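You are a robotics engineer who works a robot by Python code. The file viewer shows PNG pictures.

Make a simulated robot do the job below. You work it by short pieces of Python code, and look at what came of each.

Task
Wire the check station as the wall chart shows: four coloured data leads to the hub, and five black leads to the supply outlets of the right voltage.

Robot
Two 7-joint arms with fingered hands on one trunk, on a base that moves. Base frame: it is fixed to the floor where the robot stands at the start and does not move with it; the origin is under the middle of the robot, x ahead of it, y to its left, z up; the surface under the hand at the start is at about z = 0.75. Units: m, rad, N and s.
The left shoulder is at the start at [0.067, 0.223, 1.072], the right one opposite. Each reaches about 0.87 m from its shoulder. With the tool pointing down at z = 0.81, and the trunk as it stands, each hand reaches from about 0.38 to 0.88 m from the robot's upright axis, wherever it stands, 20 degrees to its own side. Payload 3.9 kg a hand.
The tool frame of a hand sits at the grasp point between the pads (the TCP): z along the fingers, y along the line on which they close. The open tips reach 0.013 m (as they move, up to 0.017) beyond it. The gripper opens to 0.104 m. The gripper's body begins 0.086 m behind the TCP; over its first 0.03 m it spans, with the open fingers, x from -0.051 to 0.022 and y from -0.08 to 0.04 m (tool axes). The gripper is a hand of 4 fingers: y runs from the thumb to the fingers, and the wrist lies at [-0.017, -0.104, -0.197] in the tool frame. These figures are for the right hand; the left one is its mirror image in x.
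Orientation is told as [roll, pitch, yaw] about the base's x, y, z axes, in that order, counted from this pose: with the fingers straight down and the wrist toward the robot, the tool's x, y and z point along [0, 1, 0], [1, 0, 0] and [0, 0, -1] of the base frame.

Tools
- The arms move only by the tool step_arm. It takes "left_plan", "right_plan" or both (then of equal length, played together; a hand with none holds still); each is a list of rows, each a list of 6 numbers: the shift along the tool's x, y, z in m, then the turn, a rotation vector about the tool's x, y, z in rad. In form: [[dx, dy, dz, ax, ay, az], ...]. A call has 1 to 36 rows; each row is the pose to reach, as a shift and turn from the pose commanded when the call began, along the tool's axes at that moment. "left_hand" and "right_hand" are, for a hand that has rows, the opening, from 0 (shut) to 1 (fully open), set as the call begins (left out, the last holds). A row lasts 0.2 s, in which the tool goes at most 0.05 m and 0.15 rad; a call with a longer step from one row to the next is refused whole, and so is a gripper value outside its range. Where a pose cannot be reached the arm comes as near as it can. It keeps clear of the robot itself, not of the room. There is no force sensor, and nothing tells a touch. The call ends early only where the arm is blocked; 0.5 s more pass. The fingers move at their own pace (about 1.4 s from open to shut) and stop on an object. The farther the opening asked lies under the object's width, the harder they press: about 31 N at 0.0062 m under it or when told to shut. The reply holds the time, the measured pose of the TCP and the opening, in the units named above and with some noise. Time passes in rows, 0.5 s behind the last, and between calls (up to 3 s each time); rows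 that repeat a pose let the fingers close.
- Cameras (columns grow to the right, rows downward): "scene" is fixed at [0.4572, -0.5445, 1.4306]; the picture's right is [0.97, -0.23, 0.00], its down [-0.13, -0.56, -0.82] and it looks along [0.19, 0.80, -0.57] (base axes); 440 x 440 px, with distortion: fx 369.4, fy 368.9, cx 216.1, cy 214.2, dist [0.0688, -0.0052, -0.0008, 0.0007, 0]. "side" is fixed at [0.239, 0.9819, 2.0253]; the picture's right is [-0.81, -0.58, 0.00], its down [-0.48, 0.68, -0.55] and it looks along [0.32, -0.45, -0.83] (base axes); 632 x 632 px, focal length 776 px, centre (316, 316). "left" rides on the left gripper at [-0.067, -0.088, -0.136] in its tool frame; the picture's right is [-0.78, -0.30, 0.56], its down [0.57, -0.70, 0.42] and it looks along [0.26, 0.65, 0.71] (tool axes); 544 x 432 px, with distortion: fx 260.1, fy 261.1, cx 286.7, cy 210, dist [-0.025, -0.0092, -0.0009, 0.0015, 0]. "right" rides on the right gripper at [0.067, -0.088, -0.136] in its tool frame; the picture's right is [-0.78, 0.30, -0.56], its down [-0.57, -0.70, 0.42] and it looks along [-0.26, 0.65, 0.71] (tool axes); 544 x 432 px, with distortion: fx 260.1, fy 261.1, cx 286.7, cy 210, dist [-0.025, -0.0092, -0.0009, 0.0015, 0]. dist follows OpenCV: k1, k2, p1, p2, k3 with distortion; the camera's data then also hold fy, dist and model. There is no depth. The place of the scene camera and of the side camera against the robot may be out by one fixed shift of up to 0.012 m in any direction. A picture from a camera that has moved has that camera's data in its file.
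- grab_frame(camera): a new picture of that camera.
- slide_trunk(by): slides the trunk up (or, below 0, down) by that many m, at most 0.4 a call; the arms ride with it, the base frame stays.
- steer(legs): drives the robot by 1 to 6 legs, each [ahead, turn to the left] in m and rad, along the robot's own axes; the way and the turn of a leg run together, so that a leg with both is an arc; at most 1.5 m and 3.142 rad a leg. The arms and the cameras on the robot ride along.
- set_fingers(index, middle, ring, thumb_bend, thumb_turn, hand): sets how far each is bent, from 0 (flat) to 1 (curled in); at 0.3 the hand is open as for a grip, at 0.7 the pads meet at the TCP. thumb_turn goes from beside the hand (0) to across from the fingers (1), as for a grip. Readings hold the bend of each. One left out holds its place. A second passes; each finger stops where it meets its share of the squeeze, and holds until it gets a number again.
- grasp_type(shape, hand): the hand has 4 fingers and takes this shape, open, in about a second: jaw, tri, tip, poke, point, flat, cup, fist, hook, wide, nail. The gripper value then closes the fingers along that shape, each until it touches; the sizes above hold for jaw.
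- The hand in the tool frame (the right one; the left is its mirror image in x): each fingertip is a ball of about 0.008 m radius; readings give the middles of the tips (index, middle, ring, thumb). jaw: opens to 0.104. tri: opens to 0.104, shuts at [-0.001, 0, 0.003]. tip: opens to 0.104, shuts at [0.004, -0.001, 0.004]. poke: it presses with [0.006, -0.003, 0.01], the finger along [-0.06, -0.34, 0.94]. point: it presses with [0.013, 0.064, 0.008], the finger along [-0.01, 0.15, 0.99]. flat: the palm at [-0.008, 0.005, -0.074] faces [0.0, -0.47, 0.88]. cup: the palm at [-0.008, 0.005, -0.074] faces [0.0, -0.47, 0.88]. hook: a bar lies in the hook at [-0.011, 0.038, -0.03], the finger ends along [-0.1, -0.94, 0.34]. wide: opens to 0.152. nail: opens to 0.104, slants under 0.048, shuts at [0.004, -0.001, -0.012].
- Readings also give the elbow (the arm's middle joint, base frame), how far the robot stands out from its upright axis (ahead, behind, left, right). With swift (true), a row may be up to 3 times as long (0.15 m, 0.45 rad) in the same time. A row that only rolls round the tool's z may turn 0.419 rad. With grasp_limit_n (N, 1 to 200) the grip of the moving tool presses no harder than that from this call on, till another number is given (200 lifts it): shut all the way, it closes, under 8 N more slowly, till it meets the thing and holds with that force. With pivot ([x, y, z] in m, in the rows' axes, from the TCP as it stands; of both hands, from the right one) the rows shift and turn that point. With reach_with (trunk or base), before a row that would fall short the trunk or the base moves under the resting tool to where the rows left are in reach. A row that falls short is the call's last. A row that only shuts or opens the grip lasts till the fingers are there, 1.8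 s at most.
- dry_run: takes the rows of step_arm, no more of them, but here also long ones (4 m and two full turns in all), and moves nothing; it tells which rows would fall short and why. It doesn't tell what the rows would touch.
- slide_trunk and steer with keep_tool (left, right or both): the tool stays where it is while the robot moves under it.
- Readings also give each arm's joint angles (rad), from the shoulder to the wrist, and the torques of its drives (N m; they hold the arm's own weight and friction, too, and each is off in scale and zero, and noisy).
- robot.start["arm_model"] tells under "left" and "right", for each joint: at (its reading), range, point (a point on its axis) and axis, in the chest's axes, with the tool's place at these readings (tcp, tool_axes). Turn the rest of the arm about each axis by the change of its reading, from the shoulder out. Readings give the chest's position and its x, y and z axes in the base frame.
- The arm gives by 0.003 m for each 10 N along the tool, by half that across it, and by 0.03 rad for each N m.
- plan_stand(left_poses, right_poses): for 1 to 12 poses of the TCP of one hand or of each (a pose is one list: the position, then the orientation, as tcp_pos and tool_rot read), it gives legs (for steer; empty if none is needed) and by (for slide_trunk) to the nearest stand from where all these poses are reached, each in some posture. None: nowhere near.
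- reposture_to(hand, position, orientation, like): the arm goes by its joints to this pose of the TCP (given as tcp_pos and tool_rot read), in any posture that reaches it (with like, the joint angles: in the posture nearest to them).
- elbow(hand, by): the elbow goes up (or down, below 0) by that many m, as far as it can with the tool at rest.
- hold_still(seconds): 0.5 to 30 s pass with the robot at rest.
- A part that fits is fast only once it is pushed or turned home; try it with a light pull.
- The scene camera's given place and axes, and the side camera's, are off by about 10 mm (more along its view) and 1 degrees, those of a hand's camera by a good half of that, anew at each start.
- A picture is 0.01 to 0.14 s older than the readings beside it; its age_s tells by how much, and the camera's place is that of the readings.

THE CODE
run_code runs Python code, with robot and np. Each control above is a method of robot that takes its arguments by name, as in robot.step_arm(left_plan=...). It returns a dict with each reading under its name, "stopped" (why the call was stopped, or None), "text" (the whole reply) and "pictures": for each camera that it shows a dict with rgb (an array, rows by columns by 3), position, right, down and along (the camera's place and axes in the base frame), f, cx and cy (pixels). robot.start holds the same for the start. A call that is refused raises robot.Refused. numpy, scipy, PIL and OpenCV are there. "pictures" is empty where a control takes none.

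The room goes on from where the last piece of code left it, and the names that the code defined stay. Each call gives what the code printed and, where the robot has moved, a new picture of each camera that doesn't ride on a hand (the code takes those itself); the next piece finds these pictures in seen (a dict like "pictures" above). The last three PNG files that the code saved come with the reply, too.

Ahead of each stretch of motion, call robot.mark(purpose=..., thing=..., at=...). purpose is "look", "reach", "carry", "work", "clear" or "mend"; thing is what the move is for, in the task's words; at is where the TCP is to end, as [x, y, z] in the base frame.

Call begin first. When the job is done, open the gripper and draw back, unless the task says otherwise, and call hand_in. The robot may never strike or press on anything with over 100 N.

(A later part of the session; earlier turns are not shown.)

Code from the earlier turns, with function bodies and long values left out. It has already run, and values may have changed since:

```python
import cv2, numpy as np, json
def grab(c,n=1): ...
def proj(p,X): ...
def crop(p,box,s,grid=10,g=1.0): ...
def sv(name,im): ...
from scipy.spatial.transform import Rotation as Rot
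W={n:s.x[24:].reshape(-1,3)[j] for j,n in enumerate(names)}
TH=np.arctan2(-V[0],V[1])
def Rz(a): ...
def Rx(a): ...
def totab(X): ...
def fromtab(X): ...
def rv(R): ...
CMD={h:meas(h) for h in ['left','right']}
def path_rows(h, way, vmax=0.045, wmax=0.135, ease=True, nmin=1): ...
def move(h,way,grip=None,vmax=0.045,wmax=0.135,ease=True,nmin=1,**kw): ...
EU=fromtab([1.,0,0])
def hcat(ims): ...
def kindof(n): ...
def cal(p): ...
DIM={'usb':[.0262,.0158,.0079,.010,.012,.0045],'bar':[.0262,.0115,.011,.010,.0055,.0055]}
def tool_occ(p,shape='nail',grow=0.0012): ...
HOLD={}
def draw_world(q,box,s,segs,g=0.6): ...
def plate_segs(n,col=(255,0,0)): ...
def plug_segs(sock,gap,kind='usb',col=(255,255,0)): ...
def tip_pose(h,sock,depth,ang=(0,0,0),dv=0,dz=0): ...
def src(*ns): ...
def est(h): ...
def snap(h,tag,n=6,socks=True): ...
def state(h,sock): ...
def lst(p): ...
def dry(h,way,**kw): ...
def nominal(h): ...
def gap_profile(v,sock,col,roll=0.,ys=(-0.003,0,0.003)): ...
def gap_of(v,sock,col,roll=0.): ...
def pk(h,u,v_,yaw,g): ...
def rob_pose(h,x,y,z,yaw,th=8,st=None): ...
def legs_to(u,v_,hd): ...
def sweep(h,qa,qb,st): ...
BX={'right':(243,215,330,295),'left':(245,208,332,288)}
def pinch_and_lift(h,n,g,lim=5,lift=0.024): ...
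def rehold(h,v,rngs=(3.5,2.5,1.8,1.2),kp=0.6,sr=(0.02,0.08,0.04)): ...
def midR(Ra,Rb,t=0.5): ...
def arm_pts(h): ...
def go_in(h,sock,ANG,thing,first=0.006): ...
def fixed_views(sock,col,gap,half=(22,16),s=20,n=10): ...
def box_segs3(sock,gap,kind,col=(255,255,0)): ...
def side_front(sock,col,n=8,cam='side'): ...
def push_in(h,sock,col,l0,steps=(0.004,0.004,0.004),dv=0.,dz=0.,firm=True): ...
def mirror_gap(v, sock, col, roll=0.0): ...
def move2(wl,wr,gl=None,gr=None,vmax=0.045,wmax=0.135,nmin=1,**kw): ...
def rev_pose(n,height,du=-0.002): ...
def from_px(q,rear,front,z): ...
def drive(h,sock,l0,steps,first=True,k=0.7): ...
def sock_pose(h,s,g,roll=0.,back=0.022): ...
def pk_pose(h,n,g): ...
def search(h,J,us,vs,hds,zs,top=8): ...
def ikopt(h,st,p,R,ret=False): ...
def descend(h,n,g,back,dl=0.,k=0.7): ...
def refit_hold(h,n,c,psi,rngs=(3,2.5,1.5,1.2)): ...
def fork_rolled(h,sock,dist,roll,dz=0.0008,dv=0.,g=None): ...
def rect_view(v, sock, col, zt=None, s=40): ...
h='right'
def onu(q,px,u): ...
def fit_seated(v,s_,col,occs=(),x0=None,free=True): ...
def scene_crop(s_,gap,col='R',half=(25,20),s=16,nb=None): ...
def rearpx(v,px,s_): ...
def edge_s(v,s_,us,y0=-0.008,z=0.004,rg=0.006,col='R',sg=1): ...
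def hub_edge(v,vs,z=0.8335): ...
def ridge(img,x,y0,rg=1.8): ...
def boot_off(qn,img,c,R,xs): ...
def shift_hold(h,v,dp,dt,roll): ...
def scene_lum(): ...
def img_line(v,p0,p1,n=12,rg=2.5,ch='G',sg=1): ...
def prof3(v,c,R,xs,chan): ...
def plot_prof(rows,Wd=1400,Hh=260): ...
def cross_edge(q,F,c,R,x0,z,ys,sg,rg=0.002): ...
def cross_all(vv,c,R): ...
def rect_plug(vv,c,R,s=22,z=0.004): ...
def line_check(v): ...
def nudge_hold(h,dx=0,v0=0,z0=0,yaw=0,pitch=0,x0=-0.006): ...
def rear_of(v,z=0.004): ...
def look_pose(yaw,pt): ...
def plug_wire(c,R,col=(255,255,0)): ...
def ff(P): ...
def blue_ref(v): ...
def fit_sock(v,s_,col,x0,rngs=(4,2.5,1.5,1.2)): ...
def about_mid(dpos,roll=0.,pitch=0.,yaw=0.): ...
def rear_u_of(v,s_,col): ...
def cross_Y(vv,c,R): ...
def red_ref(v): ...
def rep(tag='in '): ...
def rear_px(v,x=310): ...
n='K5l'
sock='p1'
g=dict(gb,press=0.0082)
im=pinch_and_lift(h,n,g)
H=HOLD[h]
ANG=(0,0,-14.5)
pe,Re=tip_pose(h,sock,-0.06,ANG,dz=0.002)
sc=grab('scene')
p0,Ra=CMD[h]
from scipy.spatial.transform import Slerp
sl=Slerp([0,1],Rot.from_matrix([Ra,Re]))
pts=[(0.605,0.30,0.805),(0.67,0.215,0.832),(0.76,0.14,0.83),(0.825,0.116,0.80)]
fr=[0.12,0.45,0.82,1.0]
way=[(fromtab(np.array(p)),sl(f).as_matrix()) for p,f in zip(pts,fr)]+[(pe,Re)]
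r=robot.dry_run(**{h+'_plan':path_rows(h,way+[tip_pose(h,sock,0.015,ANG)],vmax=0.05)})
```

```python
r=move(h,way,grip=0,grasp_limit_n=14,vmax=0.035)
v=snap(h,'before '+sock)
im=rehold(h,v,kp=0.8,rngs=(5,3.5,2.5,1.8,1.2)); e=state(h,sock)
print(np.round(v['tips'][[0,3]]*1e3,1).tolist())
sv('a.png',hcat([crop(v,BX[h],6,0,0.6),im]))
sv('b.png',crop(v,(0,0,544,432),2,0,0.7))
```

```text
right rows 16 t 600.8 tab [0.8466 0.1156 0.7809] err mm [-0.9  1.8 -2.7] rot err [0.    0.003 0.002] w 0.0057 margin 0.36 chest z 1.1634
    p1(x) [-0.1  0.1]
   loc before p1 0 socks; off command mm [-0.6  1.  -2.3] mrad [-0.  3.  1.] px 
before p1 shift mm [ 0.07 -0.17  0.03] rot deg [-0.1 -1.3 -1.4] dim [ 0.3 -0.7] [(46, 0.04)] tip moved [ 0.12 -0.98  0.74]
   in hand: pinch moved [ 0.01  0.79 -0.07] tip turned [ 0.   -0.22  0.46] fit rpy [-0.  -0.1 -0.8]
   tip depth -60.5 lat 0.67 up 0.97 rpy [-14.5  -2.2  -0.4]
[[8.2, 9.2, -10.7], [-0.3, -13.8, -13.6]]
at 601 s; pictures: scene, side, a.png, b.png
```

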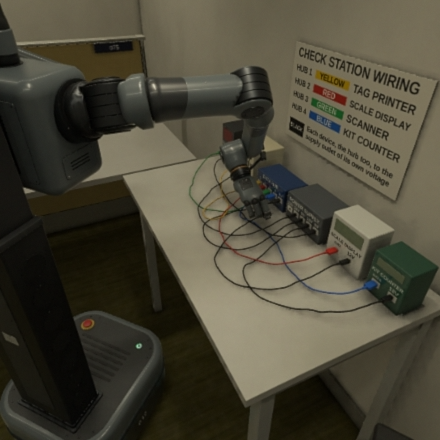

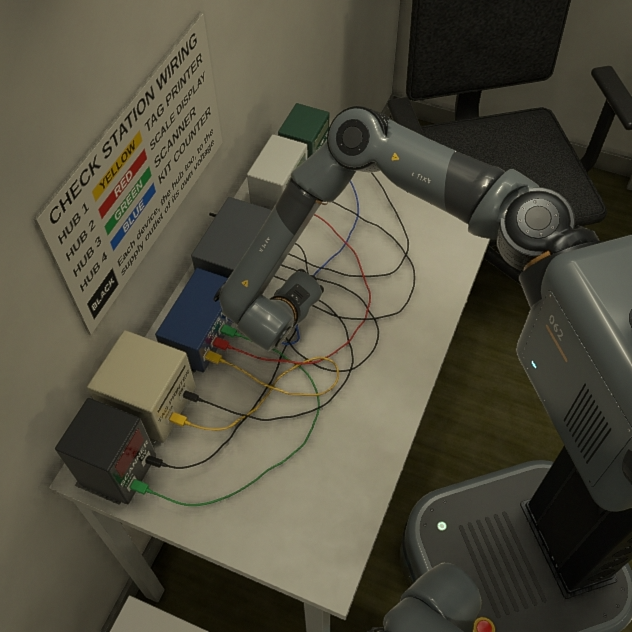

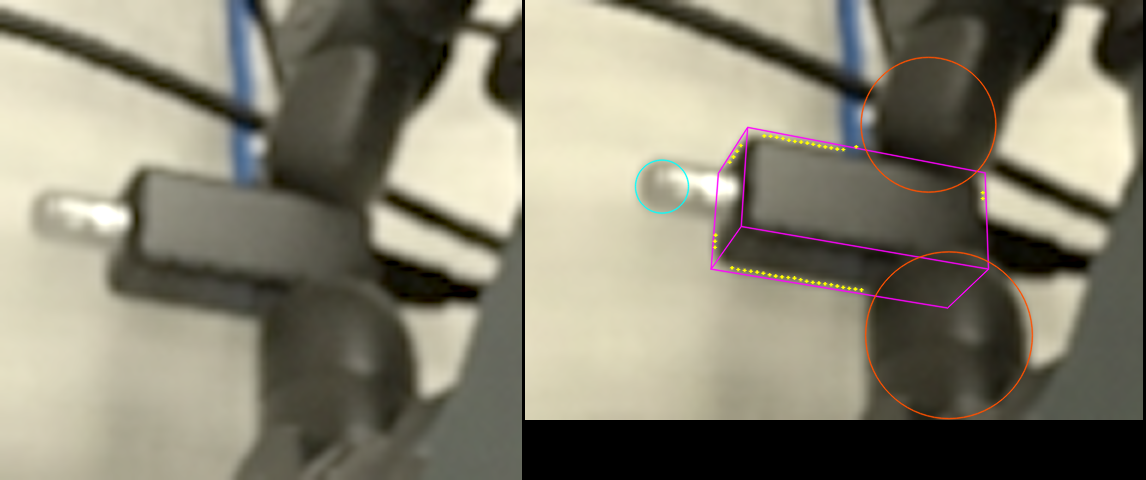

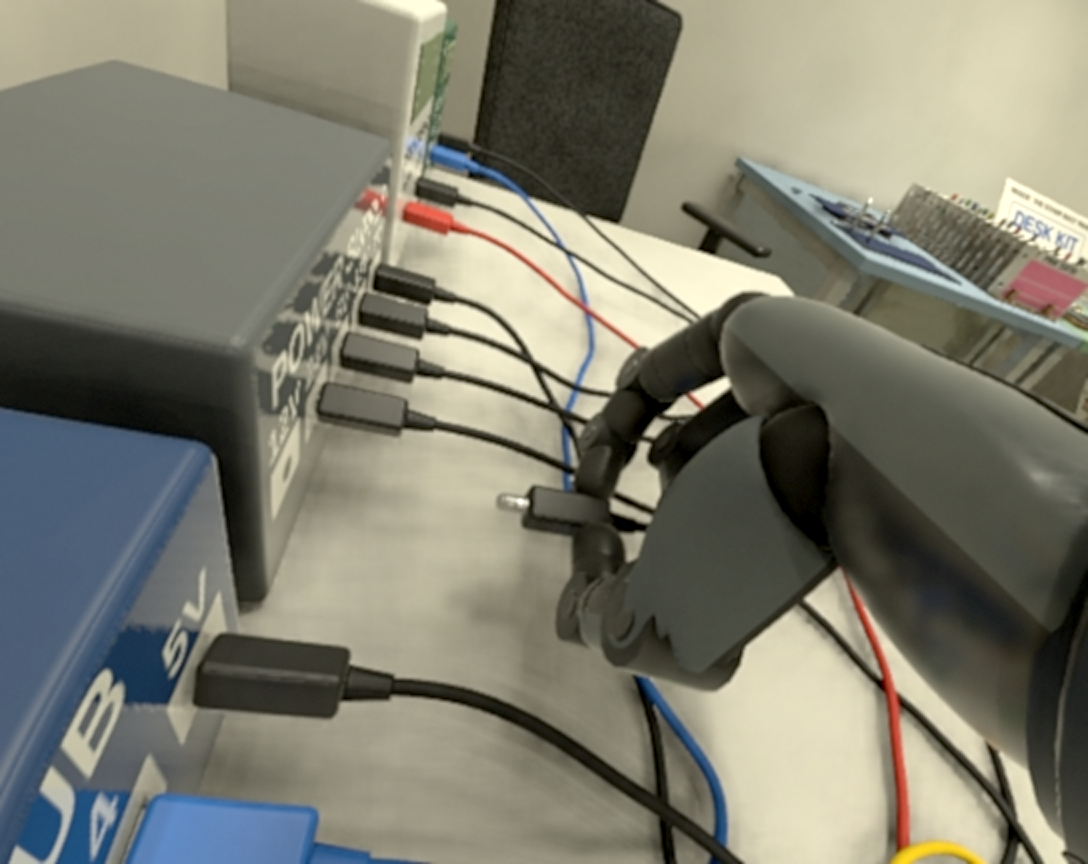

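```python
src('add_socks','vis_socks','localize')
q=cal(v)
segs=plate_segs('p1')+plate_segs('hP')
kk=kindof('K')
for s_ in ('p2','p3','p4','hP'): segs+=plug_segs(s_,0.0007,kk)
uv=proj(q,np.array([W['p1']]))[0]; print(uv)
sv('a.png',draw_world(q,(110,150,240,270),8,segs))
sv('b.png',draw_world(q,(60,280,200,390),7,segs))
```

```text
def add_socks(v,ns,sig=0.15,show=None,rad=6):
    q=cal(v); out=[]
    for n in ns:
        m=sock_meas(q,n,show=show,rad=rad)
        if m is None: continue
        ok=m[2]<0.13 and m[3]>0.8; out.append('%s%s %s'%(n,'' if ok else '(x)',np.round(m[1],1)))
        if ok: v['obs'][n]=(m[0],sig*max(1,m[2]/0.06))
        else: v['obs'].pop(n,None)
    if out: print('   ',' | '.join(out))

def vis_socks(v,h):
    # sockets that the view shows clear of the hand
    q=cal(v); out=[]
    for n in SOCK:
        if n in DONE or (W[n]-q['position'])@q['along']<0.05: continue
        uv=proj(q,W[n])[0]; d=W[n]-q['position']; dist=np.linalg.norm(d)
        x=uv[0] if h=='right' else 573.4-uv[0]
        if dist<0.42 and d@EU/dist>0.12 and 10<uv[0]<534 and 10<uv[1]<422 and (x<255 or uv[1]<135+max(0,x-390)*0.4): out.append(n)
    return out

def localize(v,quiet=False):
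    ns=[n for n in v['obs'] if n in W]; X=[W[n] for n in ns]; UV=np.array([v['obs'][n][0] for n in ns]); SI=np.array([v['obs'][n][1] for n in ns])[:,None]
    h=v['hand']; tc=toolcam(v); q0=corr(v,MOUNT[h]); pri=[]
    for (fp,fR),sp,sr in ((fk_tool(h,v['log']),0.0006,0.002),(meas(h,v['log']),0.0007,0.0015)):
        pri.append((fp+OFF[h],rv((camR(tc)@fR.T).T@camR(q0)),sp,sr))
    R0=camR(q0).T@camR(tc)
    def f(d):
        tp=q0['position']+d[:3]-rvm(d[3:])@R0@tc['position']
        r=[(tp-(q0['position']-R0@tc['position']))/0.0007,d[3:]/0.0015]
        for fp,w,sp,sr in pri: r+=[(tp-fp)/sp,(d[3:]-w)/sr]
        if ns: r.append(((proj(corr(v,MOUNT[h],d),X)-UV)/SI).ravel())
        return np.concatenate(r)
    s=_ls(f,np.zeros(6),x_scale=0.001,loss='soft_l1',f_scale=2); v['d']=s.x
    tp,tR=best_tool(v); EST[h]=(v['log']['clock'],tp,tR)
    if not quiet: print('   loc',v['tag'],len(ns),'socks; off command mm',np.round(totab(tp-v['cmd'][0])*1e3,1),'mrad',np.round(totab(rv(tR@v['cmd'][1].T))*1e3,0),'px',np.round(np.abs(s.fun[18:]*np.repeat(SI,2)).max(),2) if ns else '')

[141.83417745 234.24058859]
at 601 s; pictures: a.png, b.png
```

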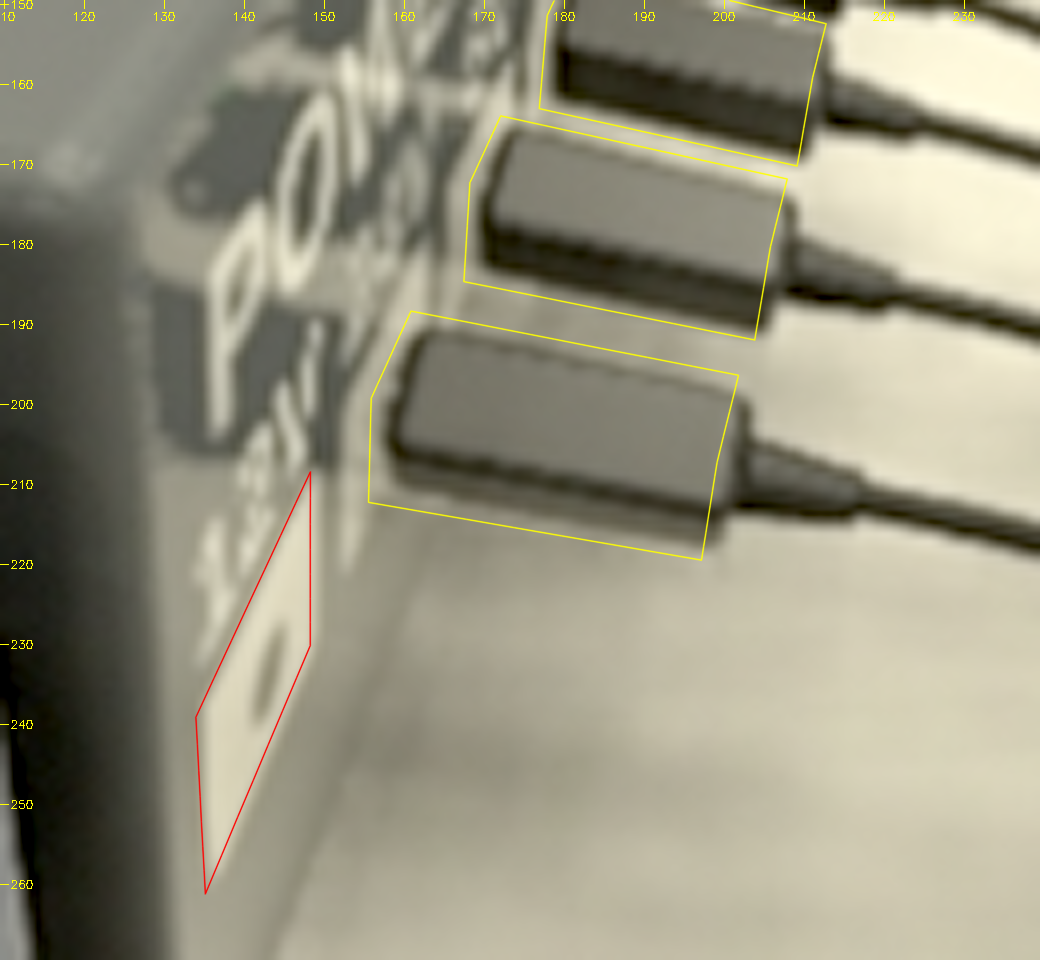

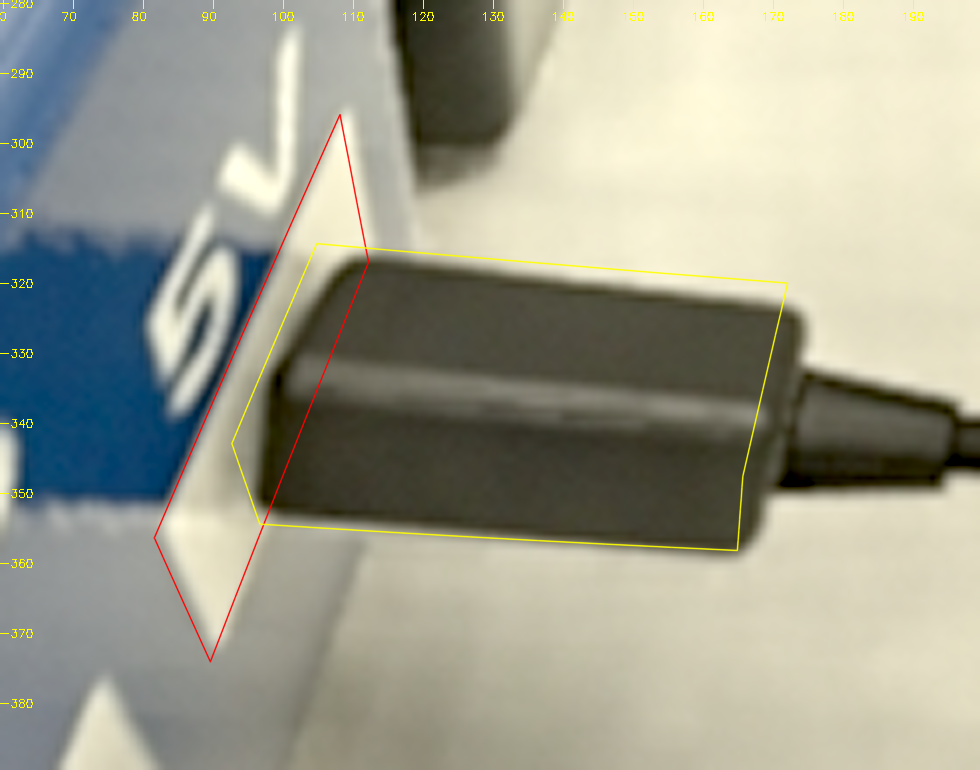

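```python
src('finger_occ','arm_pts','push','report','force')
for roll in (-12,-14.5,-17):
    p,R=tip_pose(h,sock,0.0125,(0,0,roll))
    th_=np.array([[0,-0.0425,-0.008],[0,-0.052,-0.035],[0,-0.0566,-0.057]])
    print(roll,'thumb outer',np.round([totab(p+R@x-W[sock])*1e3 for x in th_],1).tolist())
    print('   tips',np.round([totab(p+R@x-W[sock])*1e3 for x in v['tips']],1).tolist())
print(DIM[kk], np.round(totab(W['hP']-W[sock])*1e3,1), np.round(totab(W['p2']-W[sock])*1e3,1))
```

```text
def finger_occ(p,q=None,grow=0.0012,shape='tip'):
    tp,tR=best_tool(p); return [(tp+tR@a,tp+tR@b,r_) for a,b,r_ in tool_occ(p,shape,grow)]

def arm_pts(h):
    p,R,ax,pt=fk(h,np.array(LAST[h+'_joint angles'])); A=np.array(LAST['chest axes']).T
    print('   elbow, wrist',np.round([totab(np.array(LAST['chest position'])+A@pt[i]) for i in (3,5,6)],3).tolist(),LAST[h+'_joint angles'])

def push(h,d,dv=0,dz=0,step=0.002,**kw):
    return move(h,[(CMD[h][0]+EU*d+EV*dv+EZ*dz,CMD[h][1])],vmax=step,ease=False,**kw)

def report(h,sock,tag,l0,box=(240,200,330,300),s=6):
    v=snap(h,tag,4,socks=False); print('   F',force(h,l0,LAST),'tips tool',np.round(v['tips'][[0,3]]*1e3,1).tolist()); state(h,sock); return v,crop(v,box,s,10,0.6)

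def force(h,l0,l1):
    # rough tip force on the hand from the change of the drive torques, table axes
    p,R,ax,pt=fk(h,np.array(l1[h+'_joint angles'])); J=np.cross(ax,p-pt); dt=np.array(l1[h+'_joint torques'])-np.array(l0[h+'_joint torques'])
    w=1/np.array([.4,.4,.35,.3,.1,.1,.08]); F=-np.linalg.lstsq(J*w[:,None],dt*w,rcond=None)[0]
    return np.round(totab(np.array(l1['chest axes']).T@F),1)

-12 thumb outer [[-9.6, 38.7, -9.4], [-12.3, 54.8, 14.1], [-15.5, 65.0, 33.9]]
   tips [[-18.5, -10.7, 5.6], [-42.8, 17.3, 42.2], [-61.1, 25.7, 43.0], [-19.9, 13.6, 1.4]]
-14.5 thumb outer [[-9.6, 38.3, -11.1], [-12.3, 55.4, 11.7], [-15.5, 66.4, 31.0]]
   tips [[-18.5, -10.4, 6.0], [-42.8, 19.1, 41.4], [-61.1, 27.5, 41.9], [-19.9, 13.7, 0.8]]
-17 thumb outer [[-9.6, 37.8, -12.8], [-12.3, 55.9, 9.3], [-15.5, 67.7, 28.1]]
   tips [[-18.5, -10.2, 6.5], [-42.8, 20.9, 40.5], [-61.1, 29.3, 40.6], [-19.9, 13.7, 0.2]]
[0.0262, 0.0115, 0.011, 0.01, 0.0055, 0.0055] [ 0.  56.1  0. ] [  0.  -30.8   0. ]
at 601 s; pictures: none, as the robot has not moved
```

```python
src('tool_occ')
occ=tool_occ(v,'nail',0.)
for o in occ: print(np.round(o[0]*1e3,1),np.round(o[1]*1e3,1),round(o[2]*1e3,1))
def boxd(P,c,hw):
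    d=np.abs(P-c)-hw; return np.linalg.norm(np.maximum(d,0),axis=-1)+np.minimum(d.max(-1),0)
for roll in (-8,-10,-12,-13,-14.5,-16):
    out=[]
    for s_ in ('p2','hP'):
        c=totab(W[s_]-W[sock])+[-0.0138,0,0]; best=1
        for dep in (-0.01,0,0.006,0.0125):
            p,R=tip_pose(h,sock,dep,(0,0,roll))
            for a,b,r_ in occ:
                P=np.array([totab(p+R@x-W[sock]) for x in np.linspace(a,b,12)])
                best=min(best,(boxd(P,c,np.array([0.0131,0.0057,0.0055])-0.0012)-0.0012-r_).min())
        out.append(round(best*1e3,1))
    print(roll,out)
```

```text
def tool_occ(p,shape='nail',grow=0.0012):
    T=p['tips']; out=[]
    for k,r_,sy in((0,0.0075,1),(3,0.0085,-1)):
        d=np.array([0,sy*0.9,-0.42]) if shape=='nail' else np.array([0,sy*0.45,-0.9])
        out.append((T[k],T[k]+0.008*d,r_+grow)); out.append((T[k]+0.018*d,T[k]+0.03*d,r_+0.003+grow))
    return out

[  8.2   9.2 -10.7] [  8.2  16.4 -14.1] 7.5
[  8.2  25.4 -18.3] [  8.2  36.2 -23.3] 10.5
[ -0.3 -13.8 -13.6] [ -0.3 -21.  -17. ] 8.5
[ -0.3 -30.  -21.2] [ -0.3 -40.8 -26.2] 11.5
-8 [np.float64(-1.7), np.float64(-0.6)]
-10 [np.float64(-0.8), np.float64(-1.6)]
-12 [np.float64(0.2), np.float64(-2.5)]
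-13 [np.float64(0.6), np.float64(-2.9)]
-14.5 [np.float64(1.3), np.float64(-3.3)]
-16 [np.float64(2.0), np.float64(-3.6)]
at 601 s; pictures: none, as the robot has not moved
```

```python
def kwire(c,R,col=(255,255,0)):
    out=[]
    for (x0,x1,w,t) in ((-0.0131,0.0131,0.00575,0.0055),(0.0131,0.0231,0.00275,0.00275)):
        P=[c+R@np.array([x,y,z]) for x in (x0,x1) for y in (-w,w) for z in (-t,t)]; out+=[(P[i],P[j],col) for i in range(8) for j in range(i) if bin(i^j).count('1')==1]
    return out
tp,tR=est(h); H=HOLD[h]; cw=tp+tR@H['c']; Rw=tR@H['R']
qn,img=scene_lum(); u_=proj(qn,cw+EU*0.03)[0].astype(int); bx=(u_[0]-28,u_[1]-22,u_[0]+32,u_[1]+26)
segs=kwire(cw,Rw)+plate_segs('p1')
for s_ in ('p2','p3','p4','p5'): segs+=kwire(W[s_]-EU*0.0138,Rz(TH),(0,255,0))[:12]
sv('a.png',hcat([crop(qn,bx,13,10,0.6),draw_world(qn,bx,13,segs)]))
```

```text
at 601 s; pictures: a.png
```

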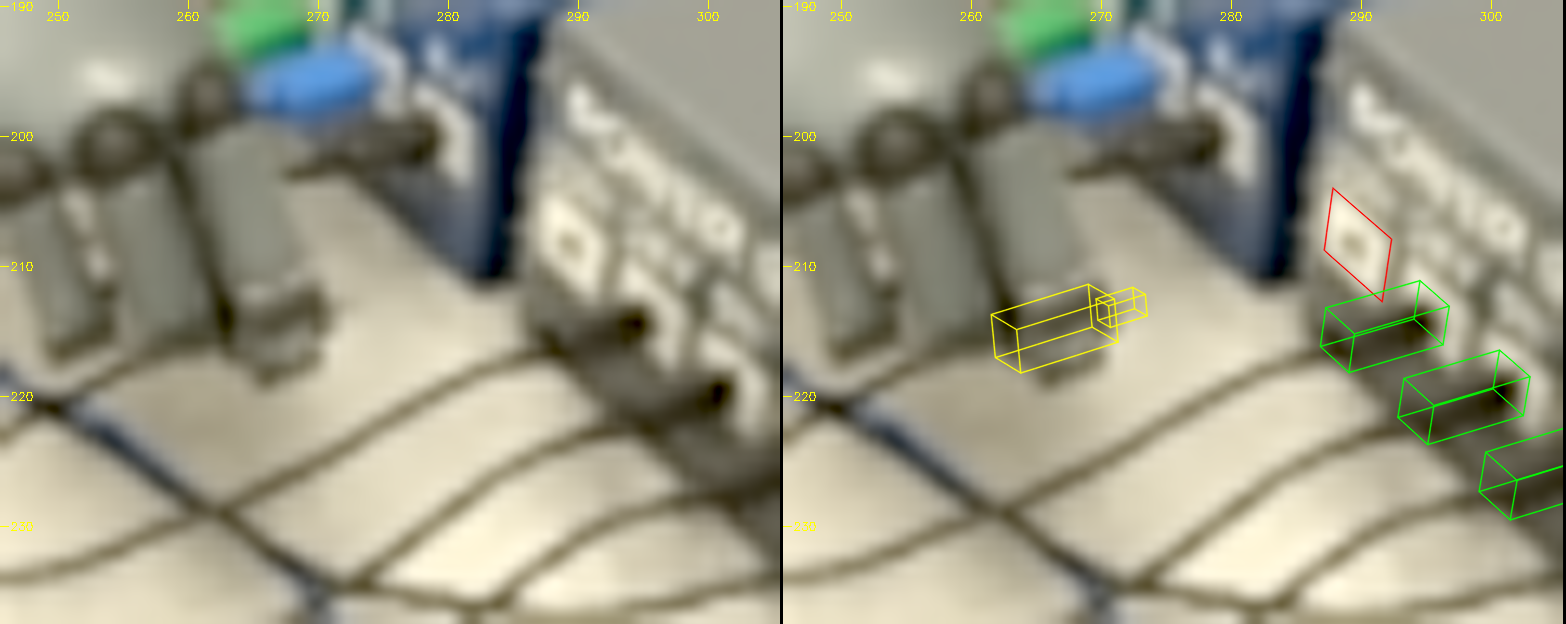

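```python
ANG=(0,0,-13)
thing="scale's black lead into the 12 V outlet"
l0,v,v1,im=go_in(h,sock,ANG,thing,first=0.005)
sv('a.png',im)
sv('b.png',crop(v1,(180,150,400,400),4,0,0.7))
```

```text
right rows 5 t 602.3 tab [0.9024 0.1145 0.7821] err mm [-1.   0.9 -0.8] rot err [-0.003  0.002  0.004] w 0.0059 margin 0.39 chest z 1.1634
   loc at p1 0 socks; off command mm [-1.4  0.4 -0.7] mrad [-3.  3.  4.] px 
   tip depth -5.1 lat -0.04 up 0.62 rpy [-13.2   0.1   0.2]
   elbow, wrist [[0.741, 0.069, 1.18], [0.877, 0.271, 0.939], [0.876, 0.227, 0.905]] [1.285, 1.243, -1.957, 1.311, -1.735, 1.62, -0.126]
right rows 5 t 603.7 tab [0.9107 0.1139 0.7806] err mm [-2.8  0.3 -1.9] rot err [-0.004 -0.     0.002] w 0.0054 margin 0.39 chest z 1.1634
   loc in p1 0 socks; off command mm [-2.7  0.3 -0.7] mrad [-3.  0.  2.] px 
   F [-4.6  0.1  1.4] tips tool [[7.6, 8.5, -11.1], [-0.3, -13.8, -13.6]]
   tip depth 3.7 lat -0.18 up 0.33 rpy [-13.2  -0.1   0.1]
at 604 s; pictures: scene, side, a.png, b.png
```

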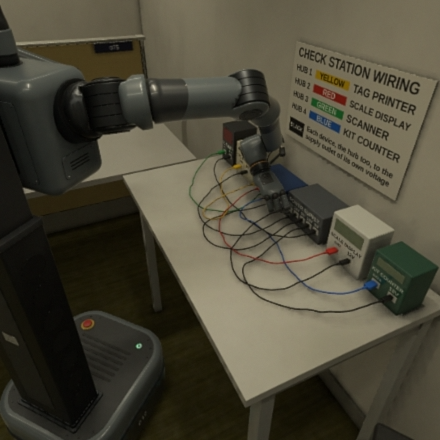

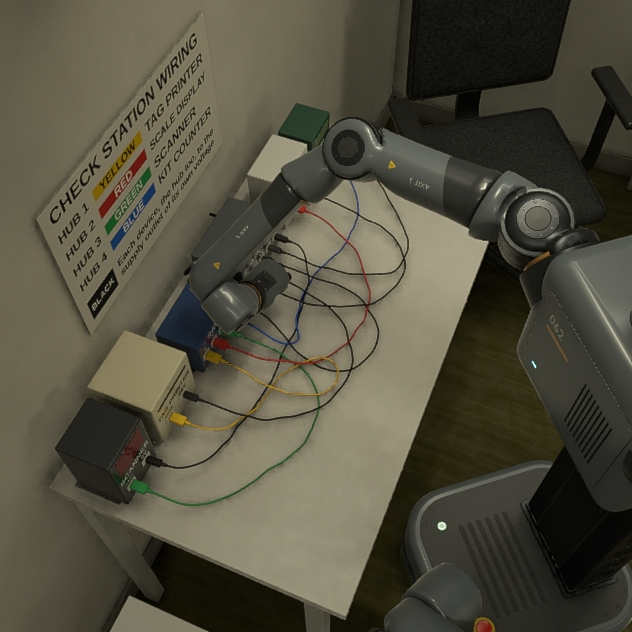

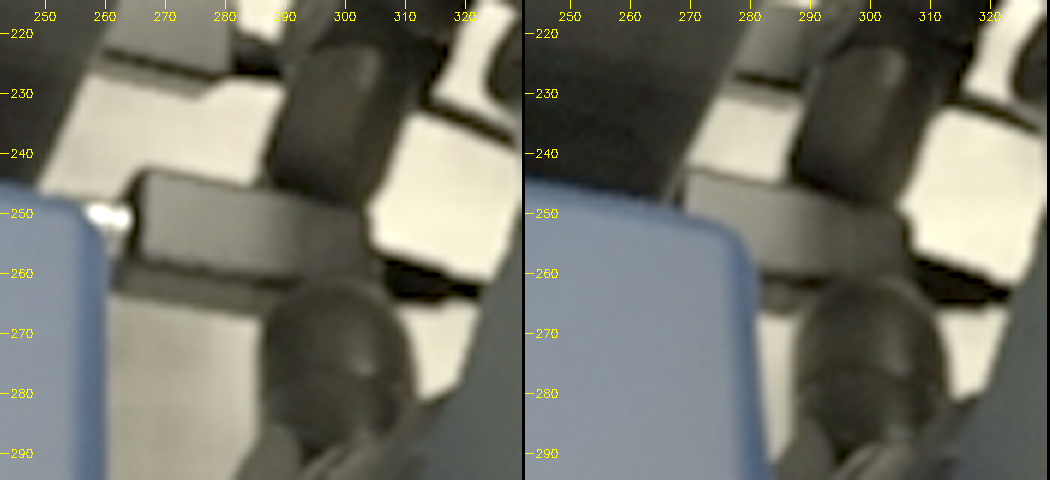

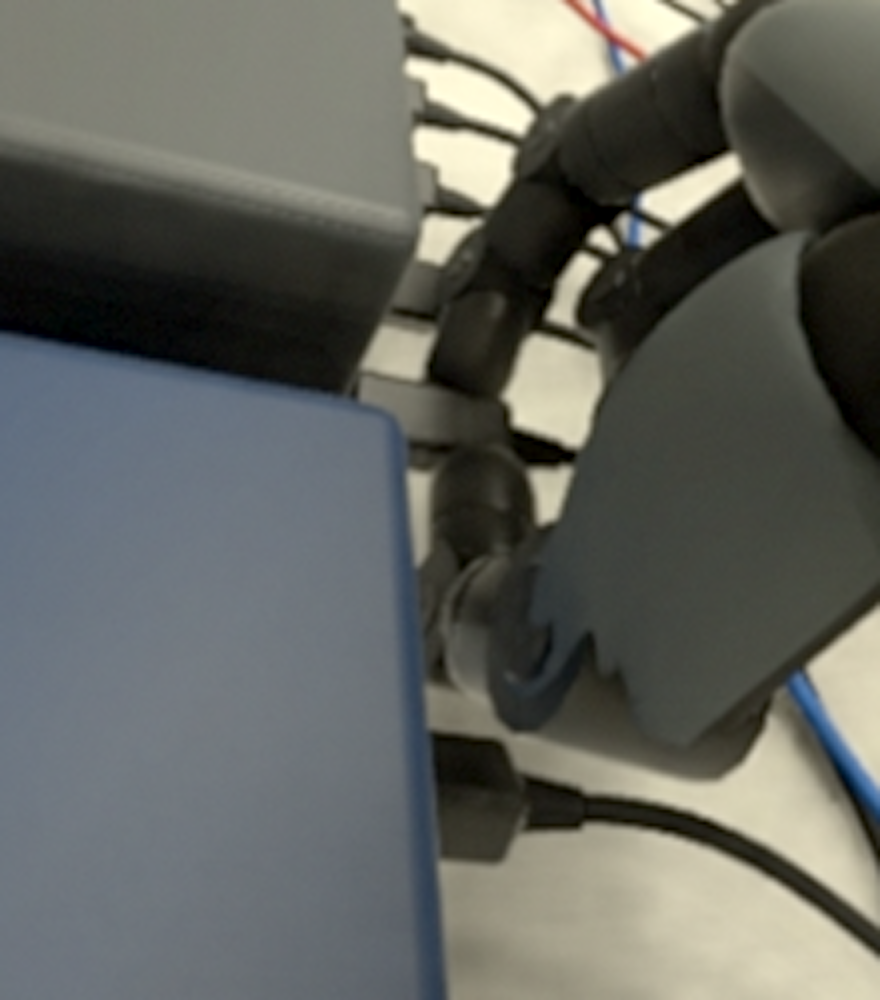

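```python
v2=drive(h,sock,l0,(0.004,))
sv('a.png',hcat([crop(v1,BX[h],6,10,0.6),crop(v2,BX[h],6,10,0.6)]))
```

```text
tip depth 3.7 lat -0.18 up 0.33 rpy [-13.2  -0.1   0.1]
right rows 2 t 604.5 tab [0.9138 0.1137 0.781 ] err mm [-3.7  0.  -1.3] rot err [-0.003  0.002  0.004] w 0.0043 margin 0.39 chest z 1.1639
   loc in p1 0 socks; off command mm [-3.5  0.5 -0.1] mrad [-4.  2.  4.] px 
   F [-7.   0.4  1.4] tips tool [[8.1, 9.0, -10.7], [-2.0, -13.5, -12.9]]
   tip depth 6.9 lat 0.11 up 0.63 rpy [-13.2   0.    0.2]
at 605 s; pictures: scene, side, a.png
```

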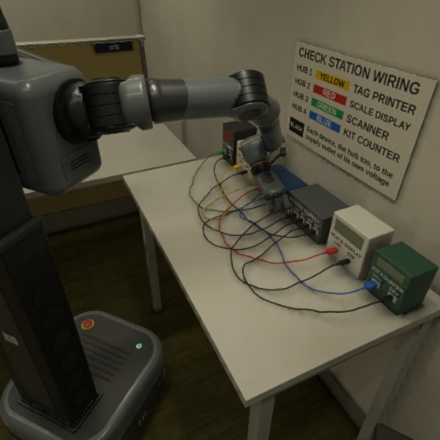

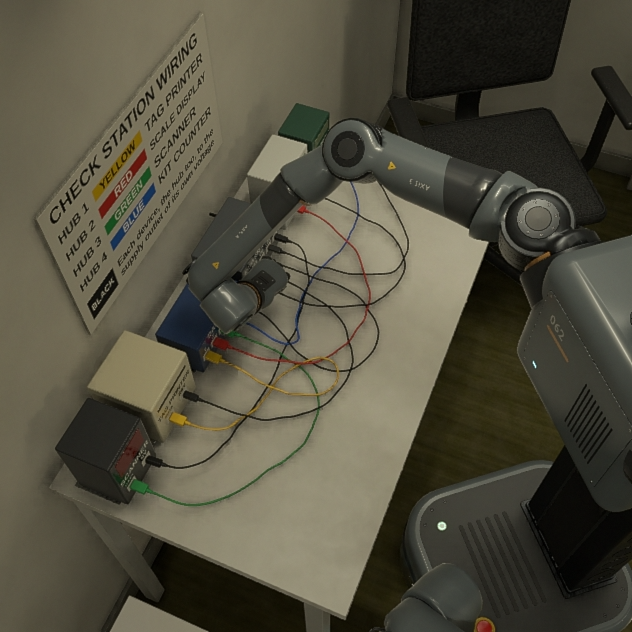

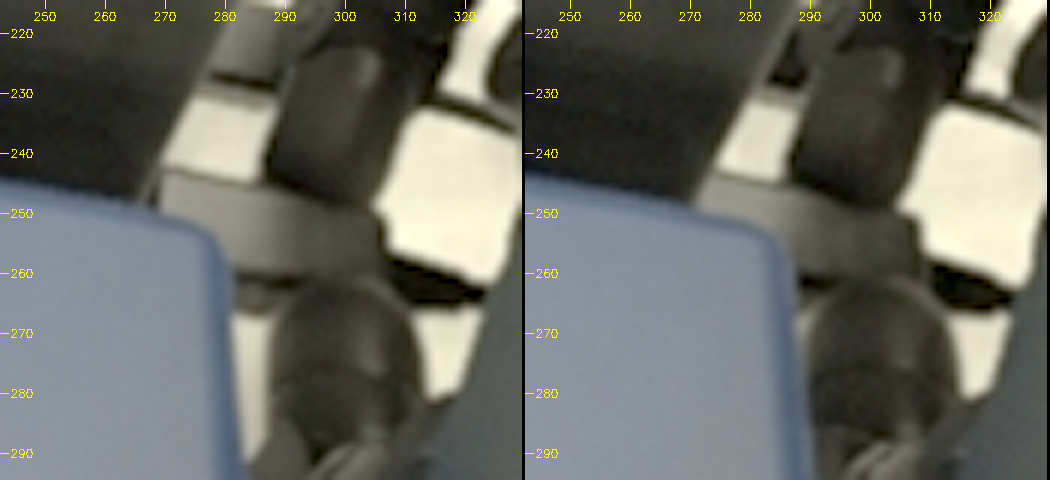

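```python
v3=drive(h,sock,l0,(0.004,0.004),first=False)
sv('a.png',hcat([crop(v2,BX[h],6,10,0.6),crop(v3,BX[h],6,10,0.6)]))
sv('b.png',crop(v3,(180,150,400,400),4,0,0.7))
```

```text
tip depth 6.9 lat 0.11 up 0.63 rpy [-13.2   0.    0.2]
right rows 2 t 605.2 tab [0.9166 0.1142 0.7806] err mm [-4.9  0.6 -1.2] rot err [-0.005  0.002  0.004] w 0.004 margin 0.39 chest z 1.1639
   loc in p1 0 socks; off command mm [-6.   0.5 -0.6] mrad [-4.  3.  4.] px 
   F [-11.6   0.9   2.5] tips tool [[8.1, 9.0, -10.7], [-2.3, -12.3, -12.7]]
   tip depth 8.5 lat 0.13 up -0.34 rpy [-13.2   0.1   0.2]
right rows 2 t 606.0 tab [0.9203 0.115  0.7811] err mm [-5.2  1.4 -1. ] rot err [-0.006  0.001  0.002] w 0.0036 margin 0.39 chest z 1.1639
   loc in p1 0 socks; off command mm [-5.6  0.9 -0.3] mrad [-5.  2.  3.] px 
   F [-9.8 -0.3  1. ] tips tool [[8.1, 9.0, -10.7], [-2.9, -11.9, -12.8]]
   tip depth 12.9 lat 0.40 up 0.24 rpy [-13.3   0.    0.1]
at 606 s; pictures: scene, side, a.png, b.png
```

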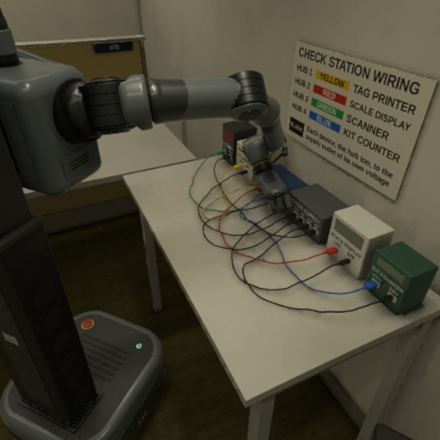

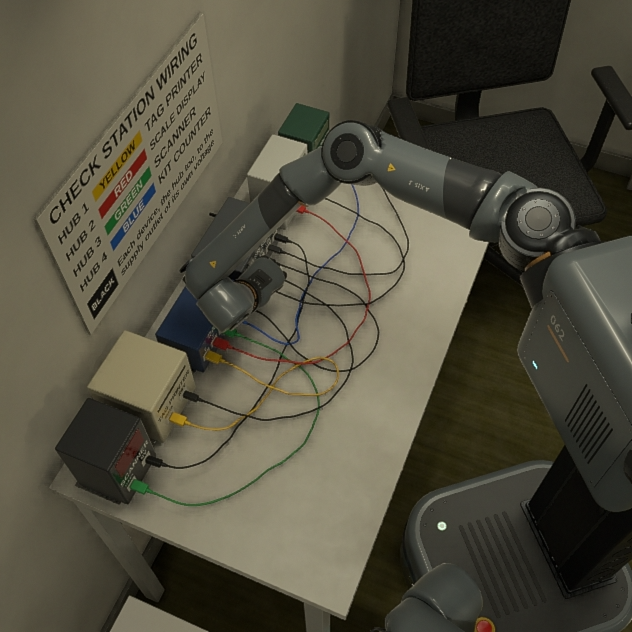

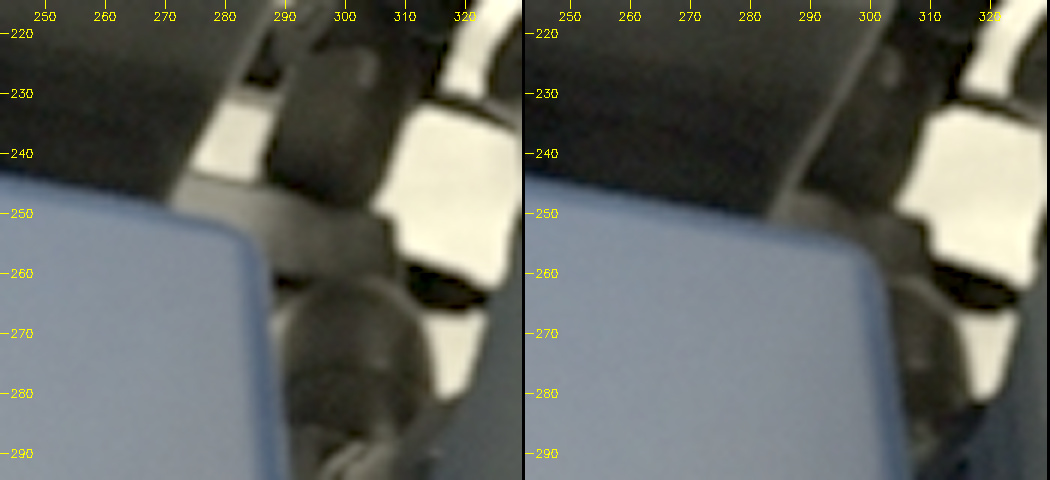

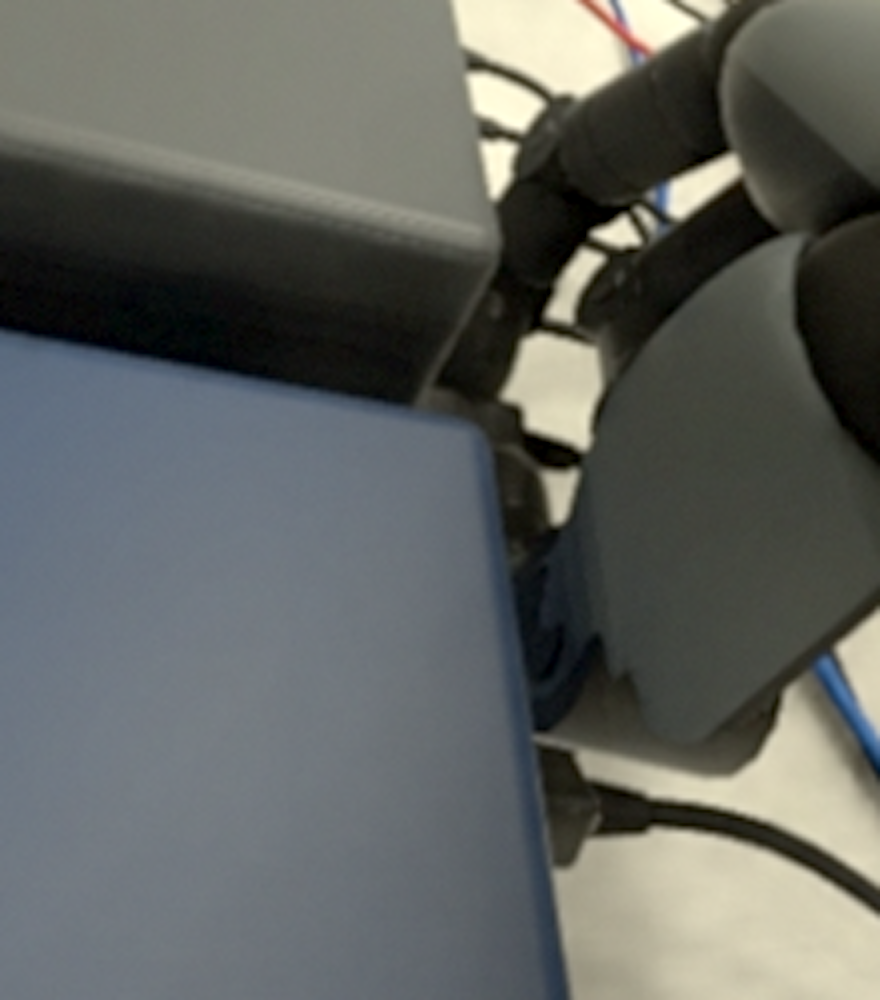

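```python
v4=drive(h,sock,l0,(0.003,),first=False)
sv('a.png',hcat([crop(v3,BX[h],6,10,0.6),crop(v4,BX[h],6,10,0.6)]))
```

```text
tip depth 12.9 lat 0.40 up 0.24 rpy [-13.3   0.    0.1]
right rows 2 t 606.5 tab [0.9205 0.1148 0.7815] err mm [-8.   1.6 -0.4] rot err [-0.005  0.004  0.003] w 0.0031 margin 0.39 chest z 1.1629
   loc in p1 0 socks; off command mm [-8.2  1.3  0.1] mrad [-5.  4.  3.] px 
   F [-15.1  -0.3   1.1] tips tool [[8.1, 9.0, -10.7], [-2.9, -11.9, -12.8]]
   tip depth 13.3 lat 0.46 up 0.38 rpy [-13.3   0.2   0.1]
at 606 s; pictures: scene, side, a.png
```

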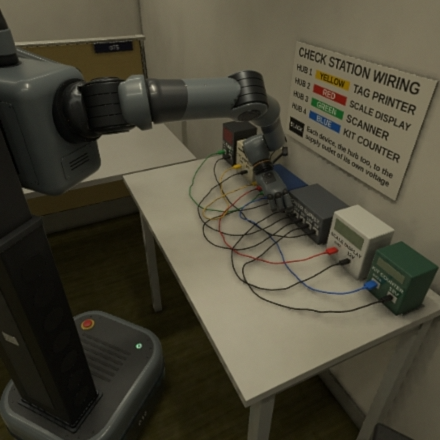

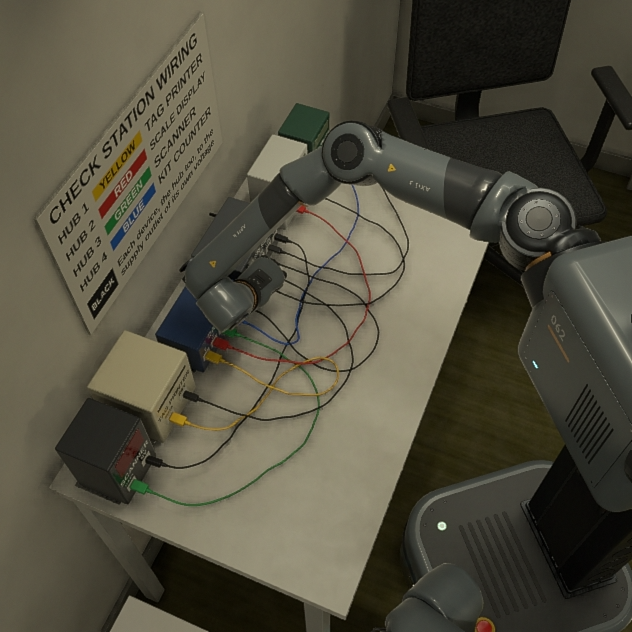

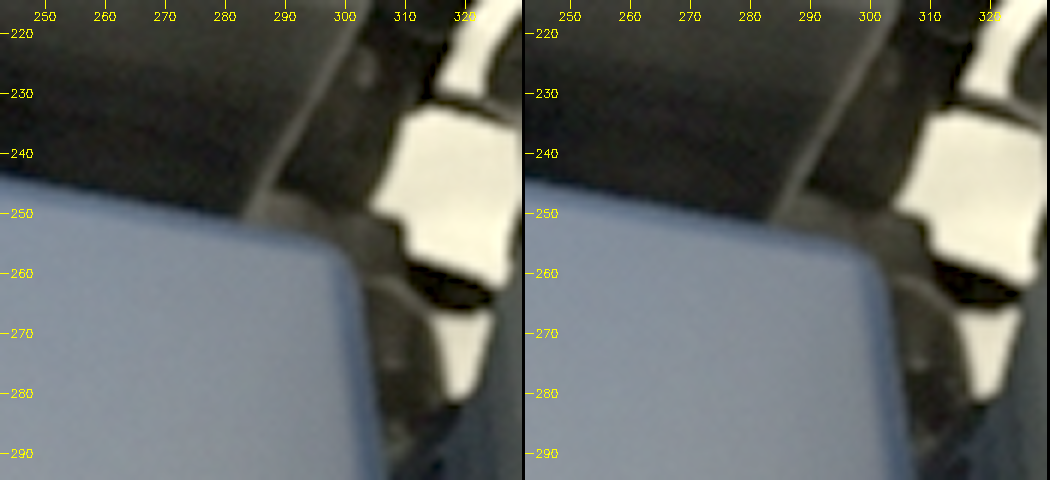

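```python
q=cal(v4)
Rr=Rz(TH)@Rx(np.radians(-13))
segs=kwire(W['p1']-EU*0.0138,Rr)[:12]+kwire(W['hP']-EU*0.0138,Rz(TH),(0,255,0))[:12]
sv('a.png',hcat([draw_world(q,(270,220,340,290),10,segs),draw_world(q,(290,315,360,385),10,segs)]))
q=cal(v1)
sv('b.png',hcat([draw_world(q,(250,220,320,290),10,segs),draw_world(q,(270,315,340,385),10,segs)]))
```

```text
at 606 s; pictures: a.png, b.png
```

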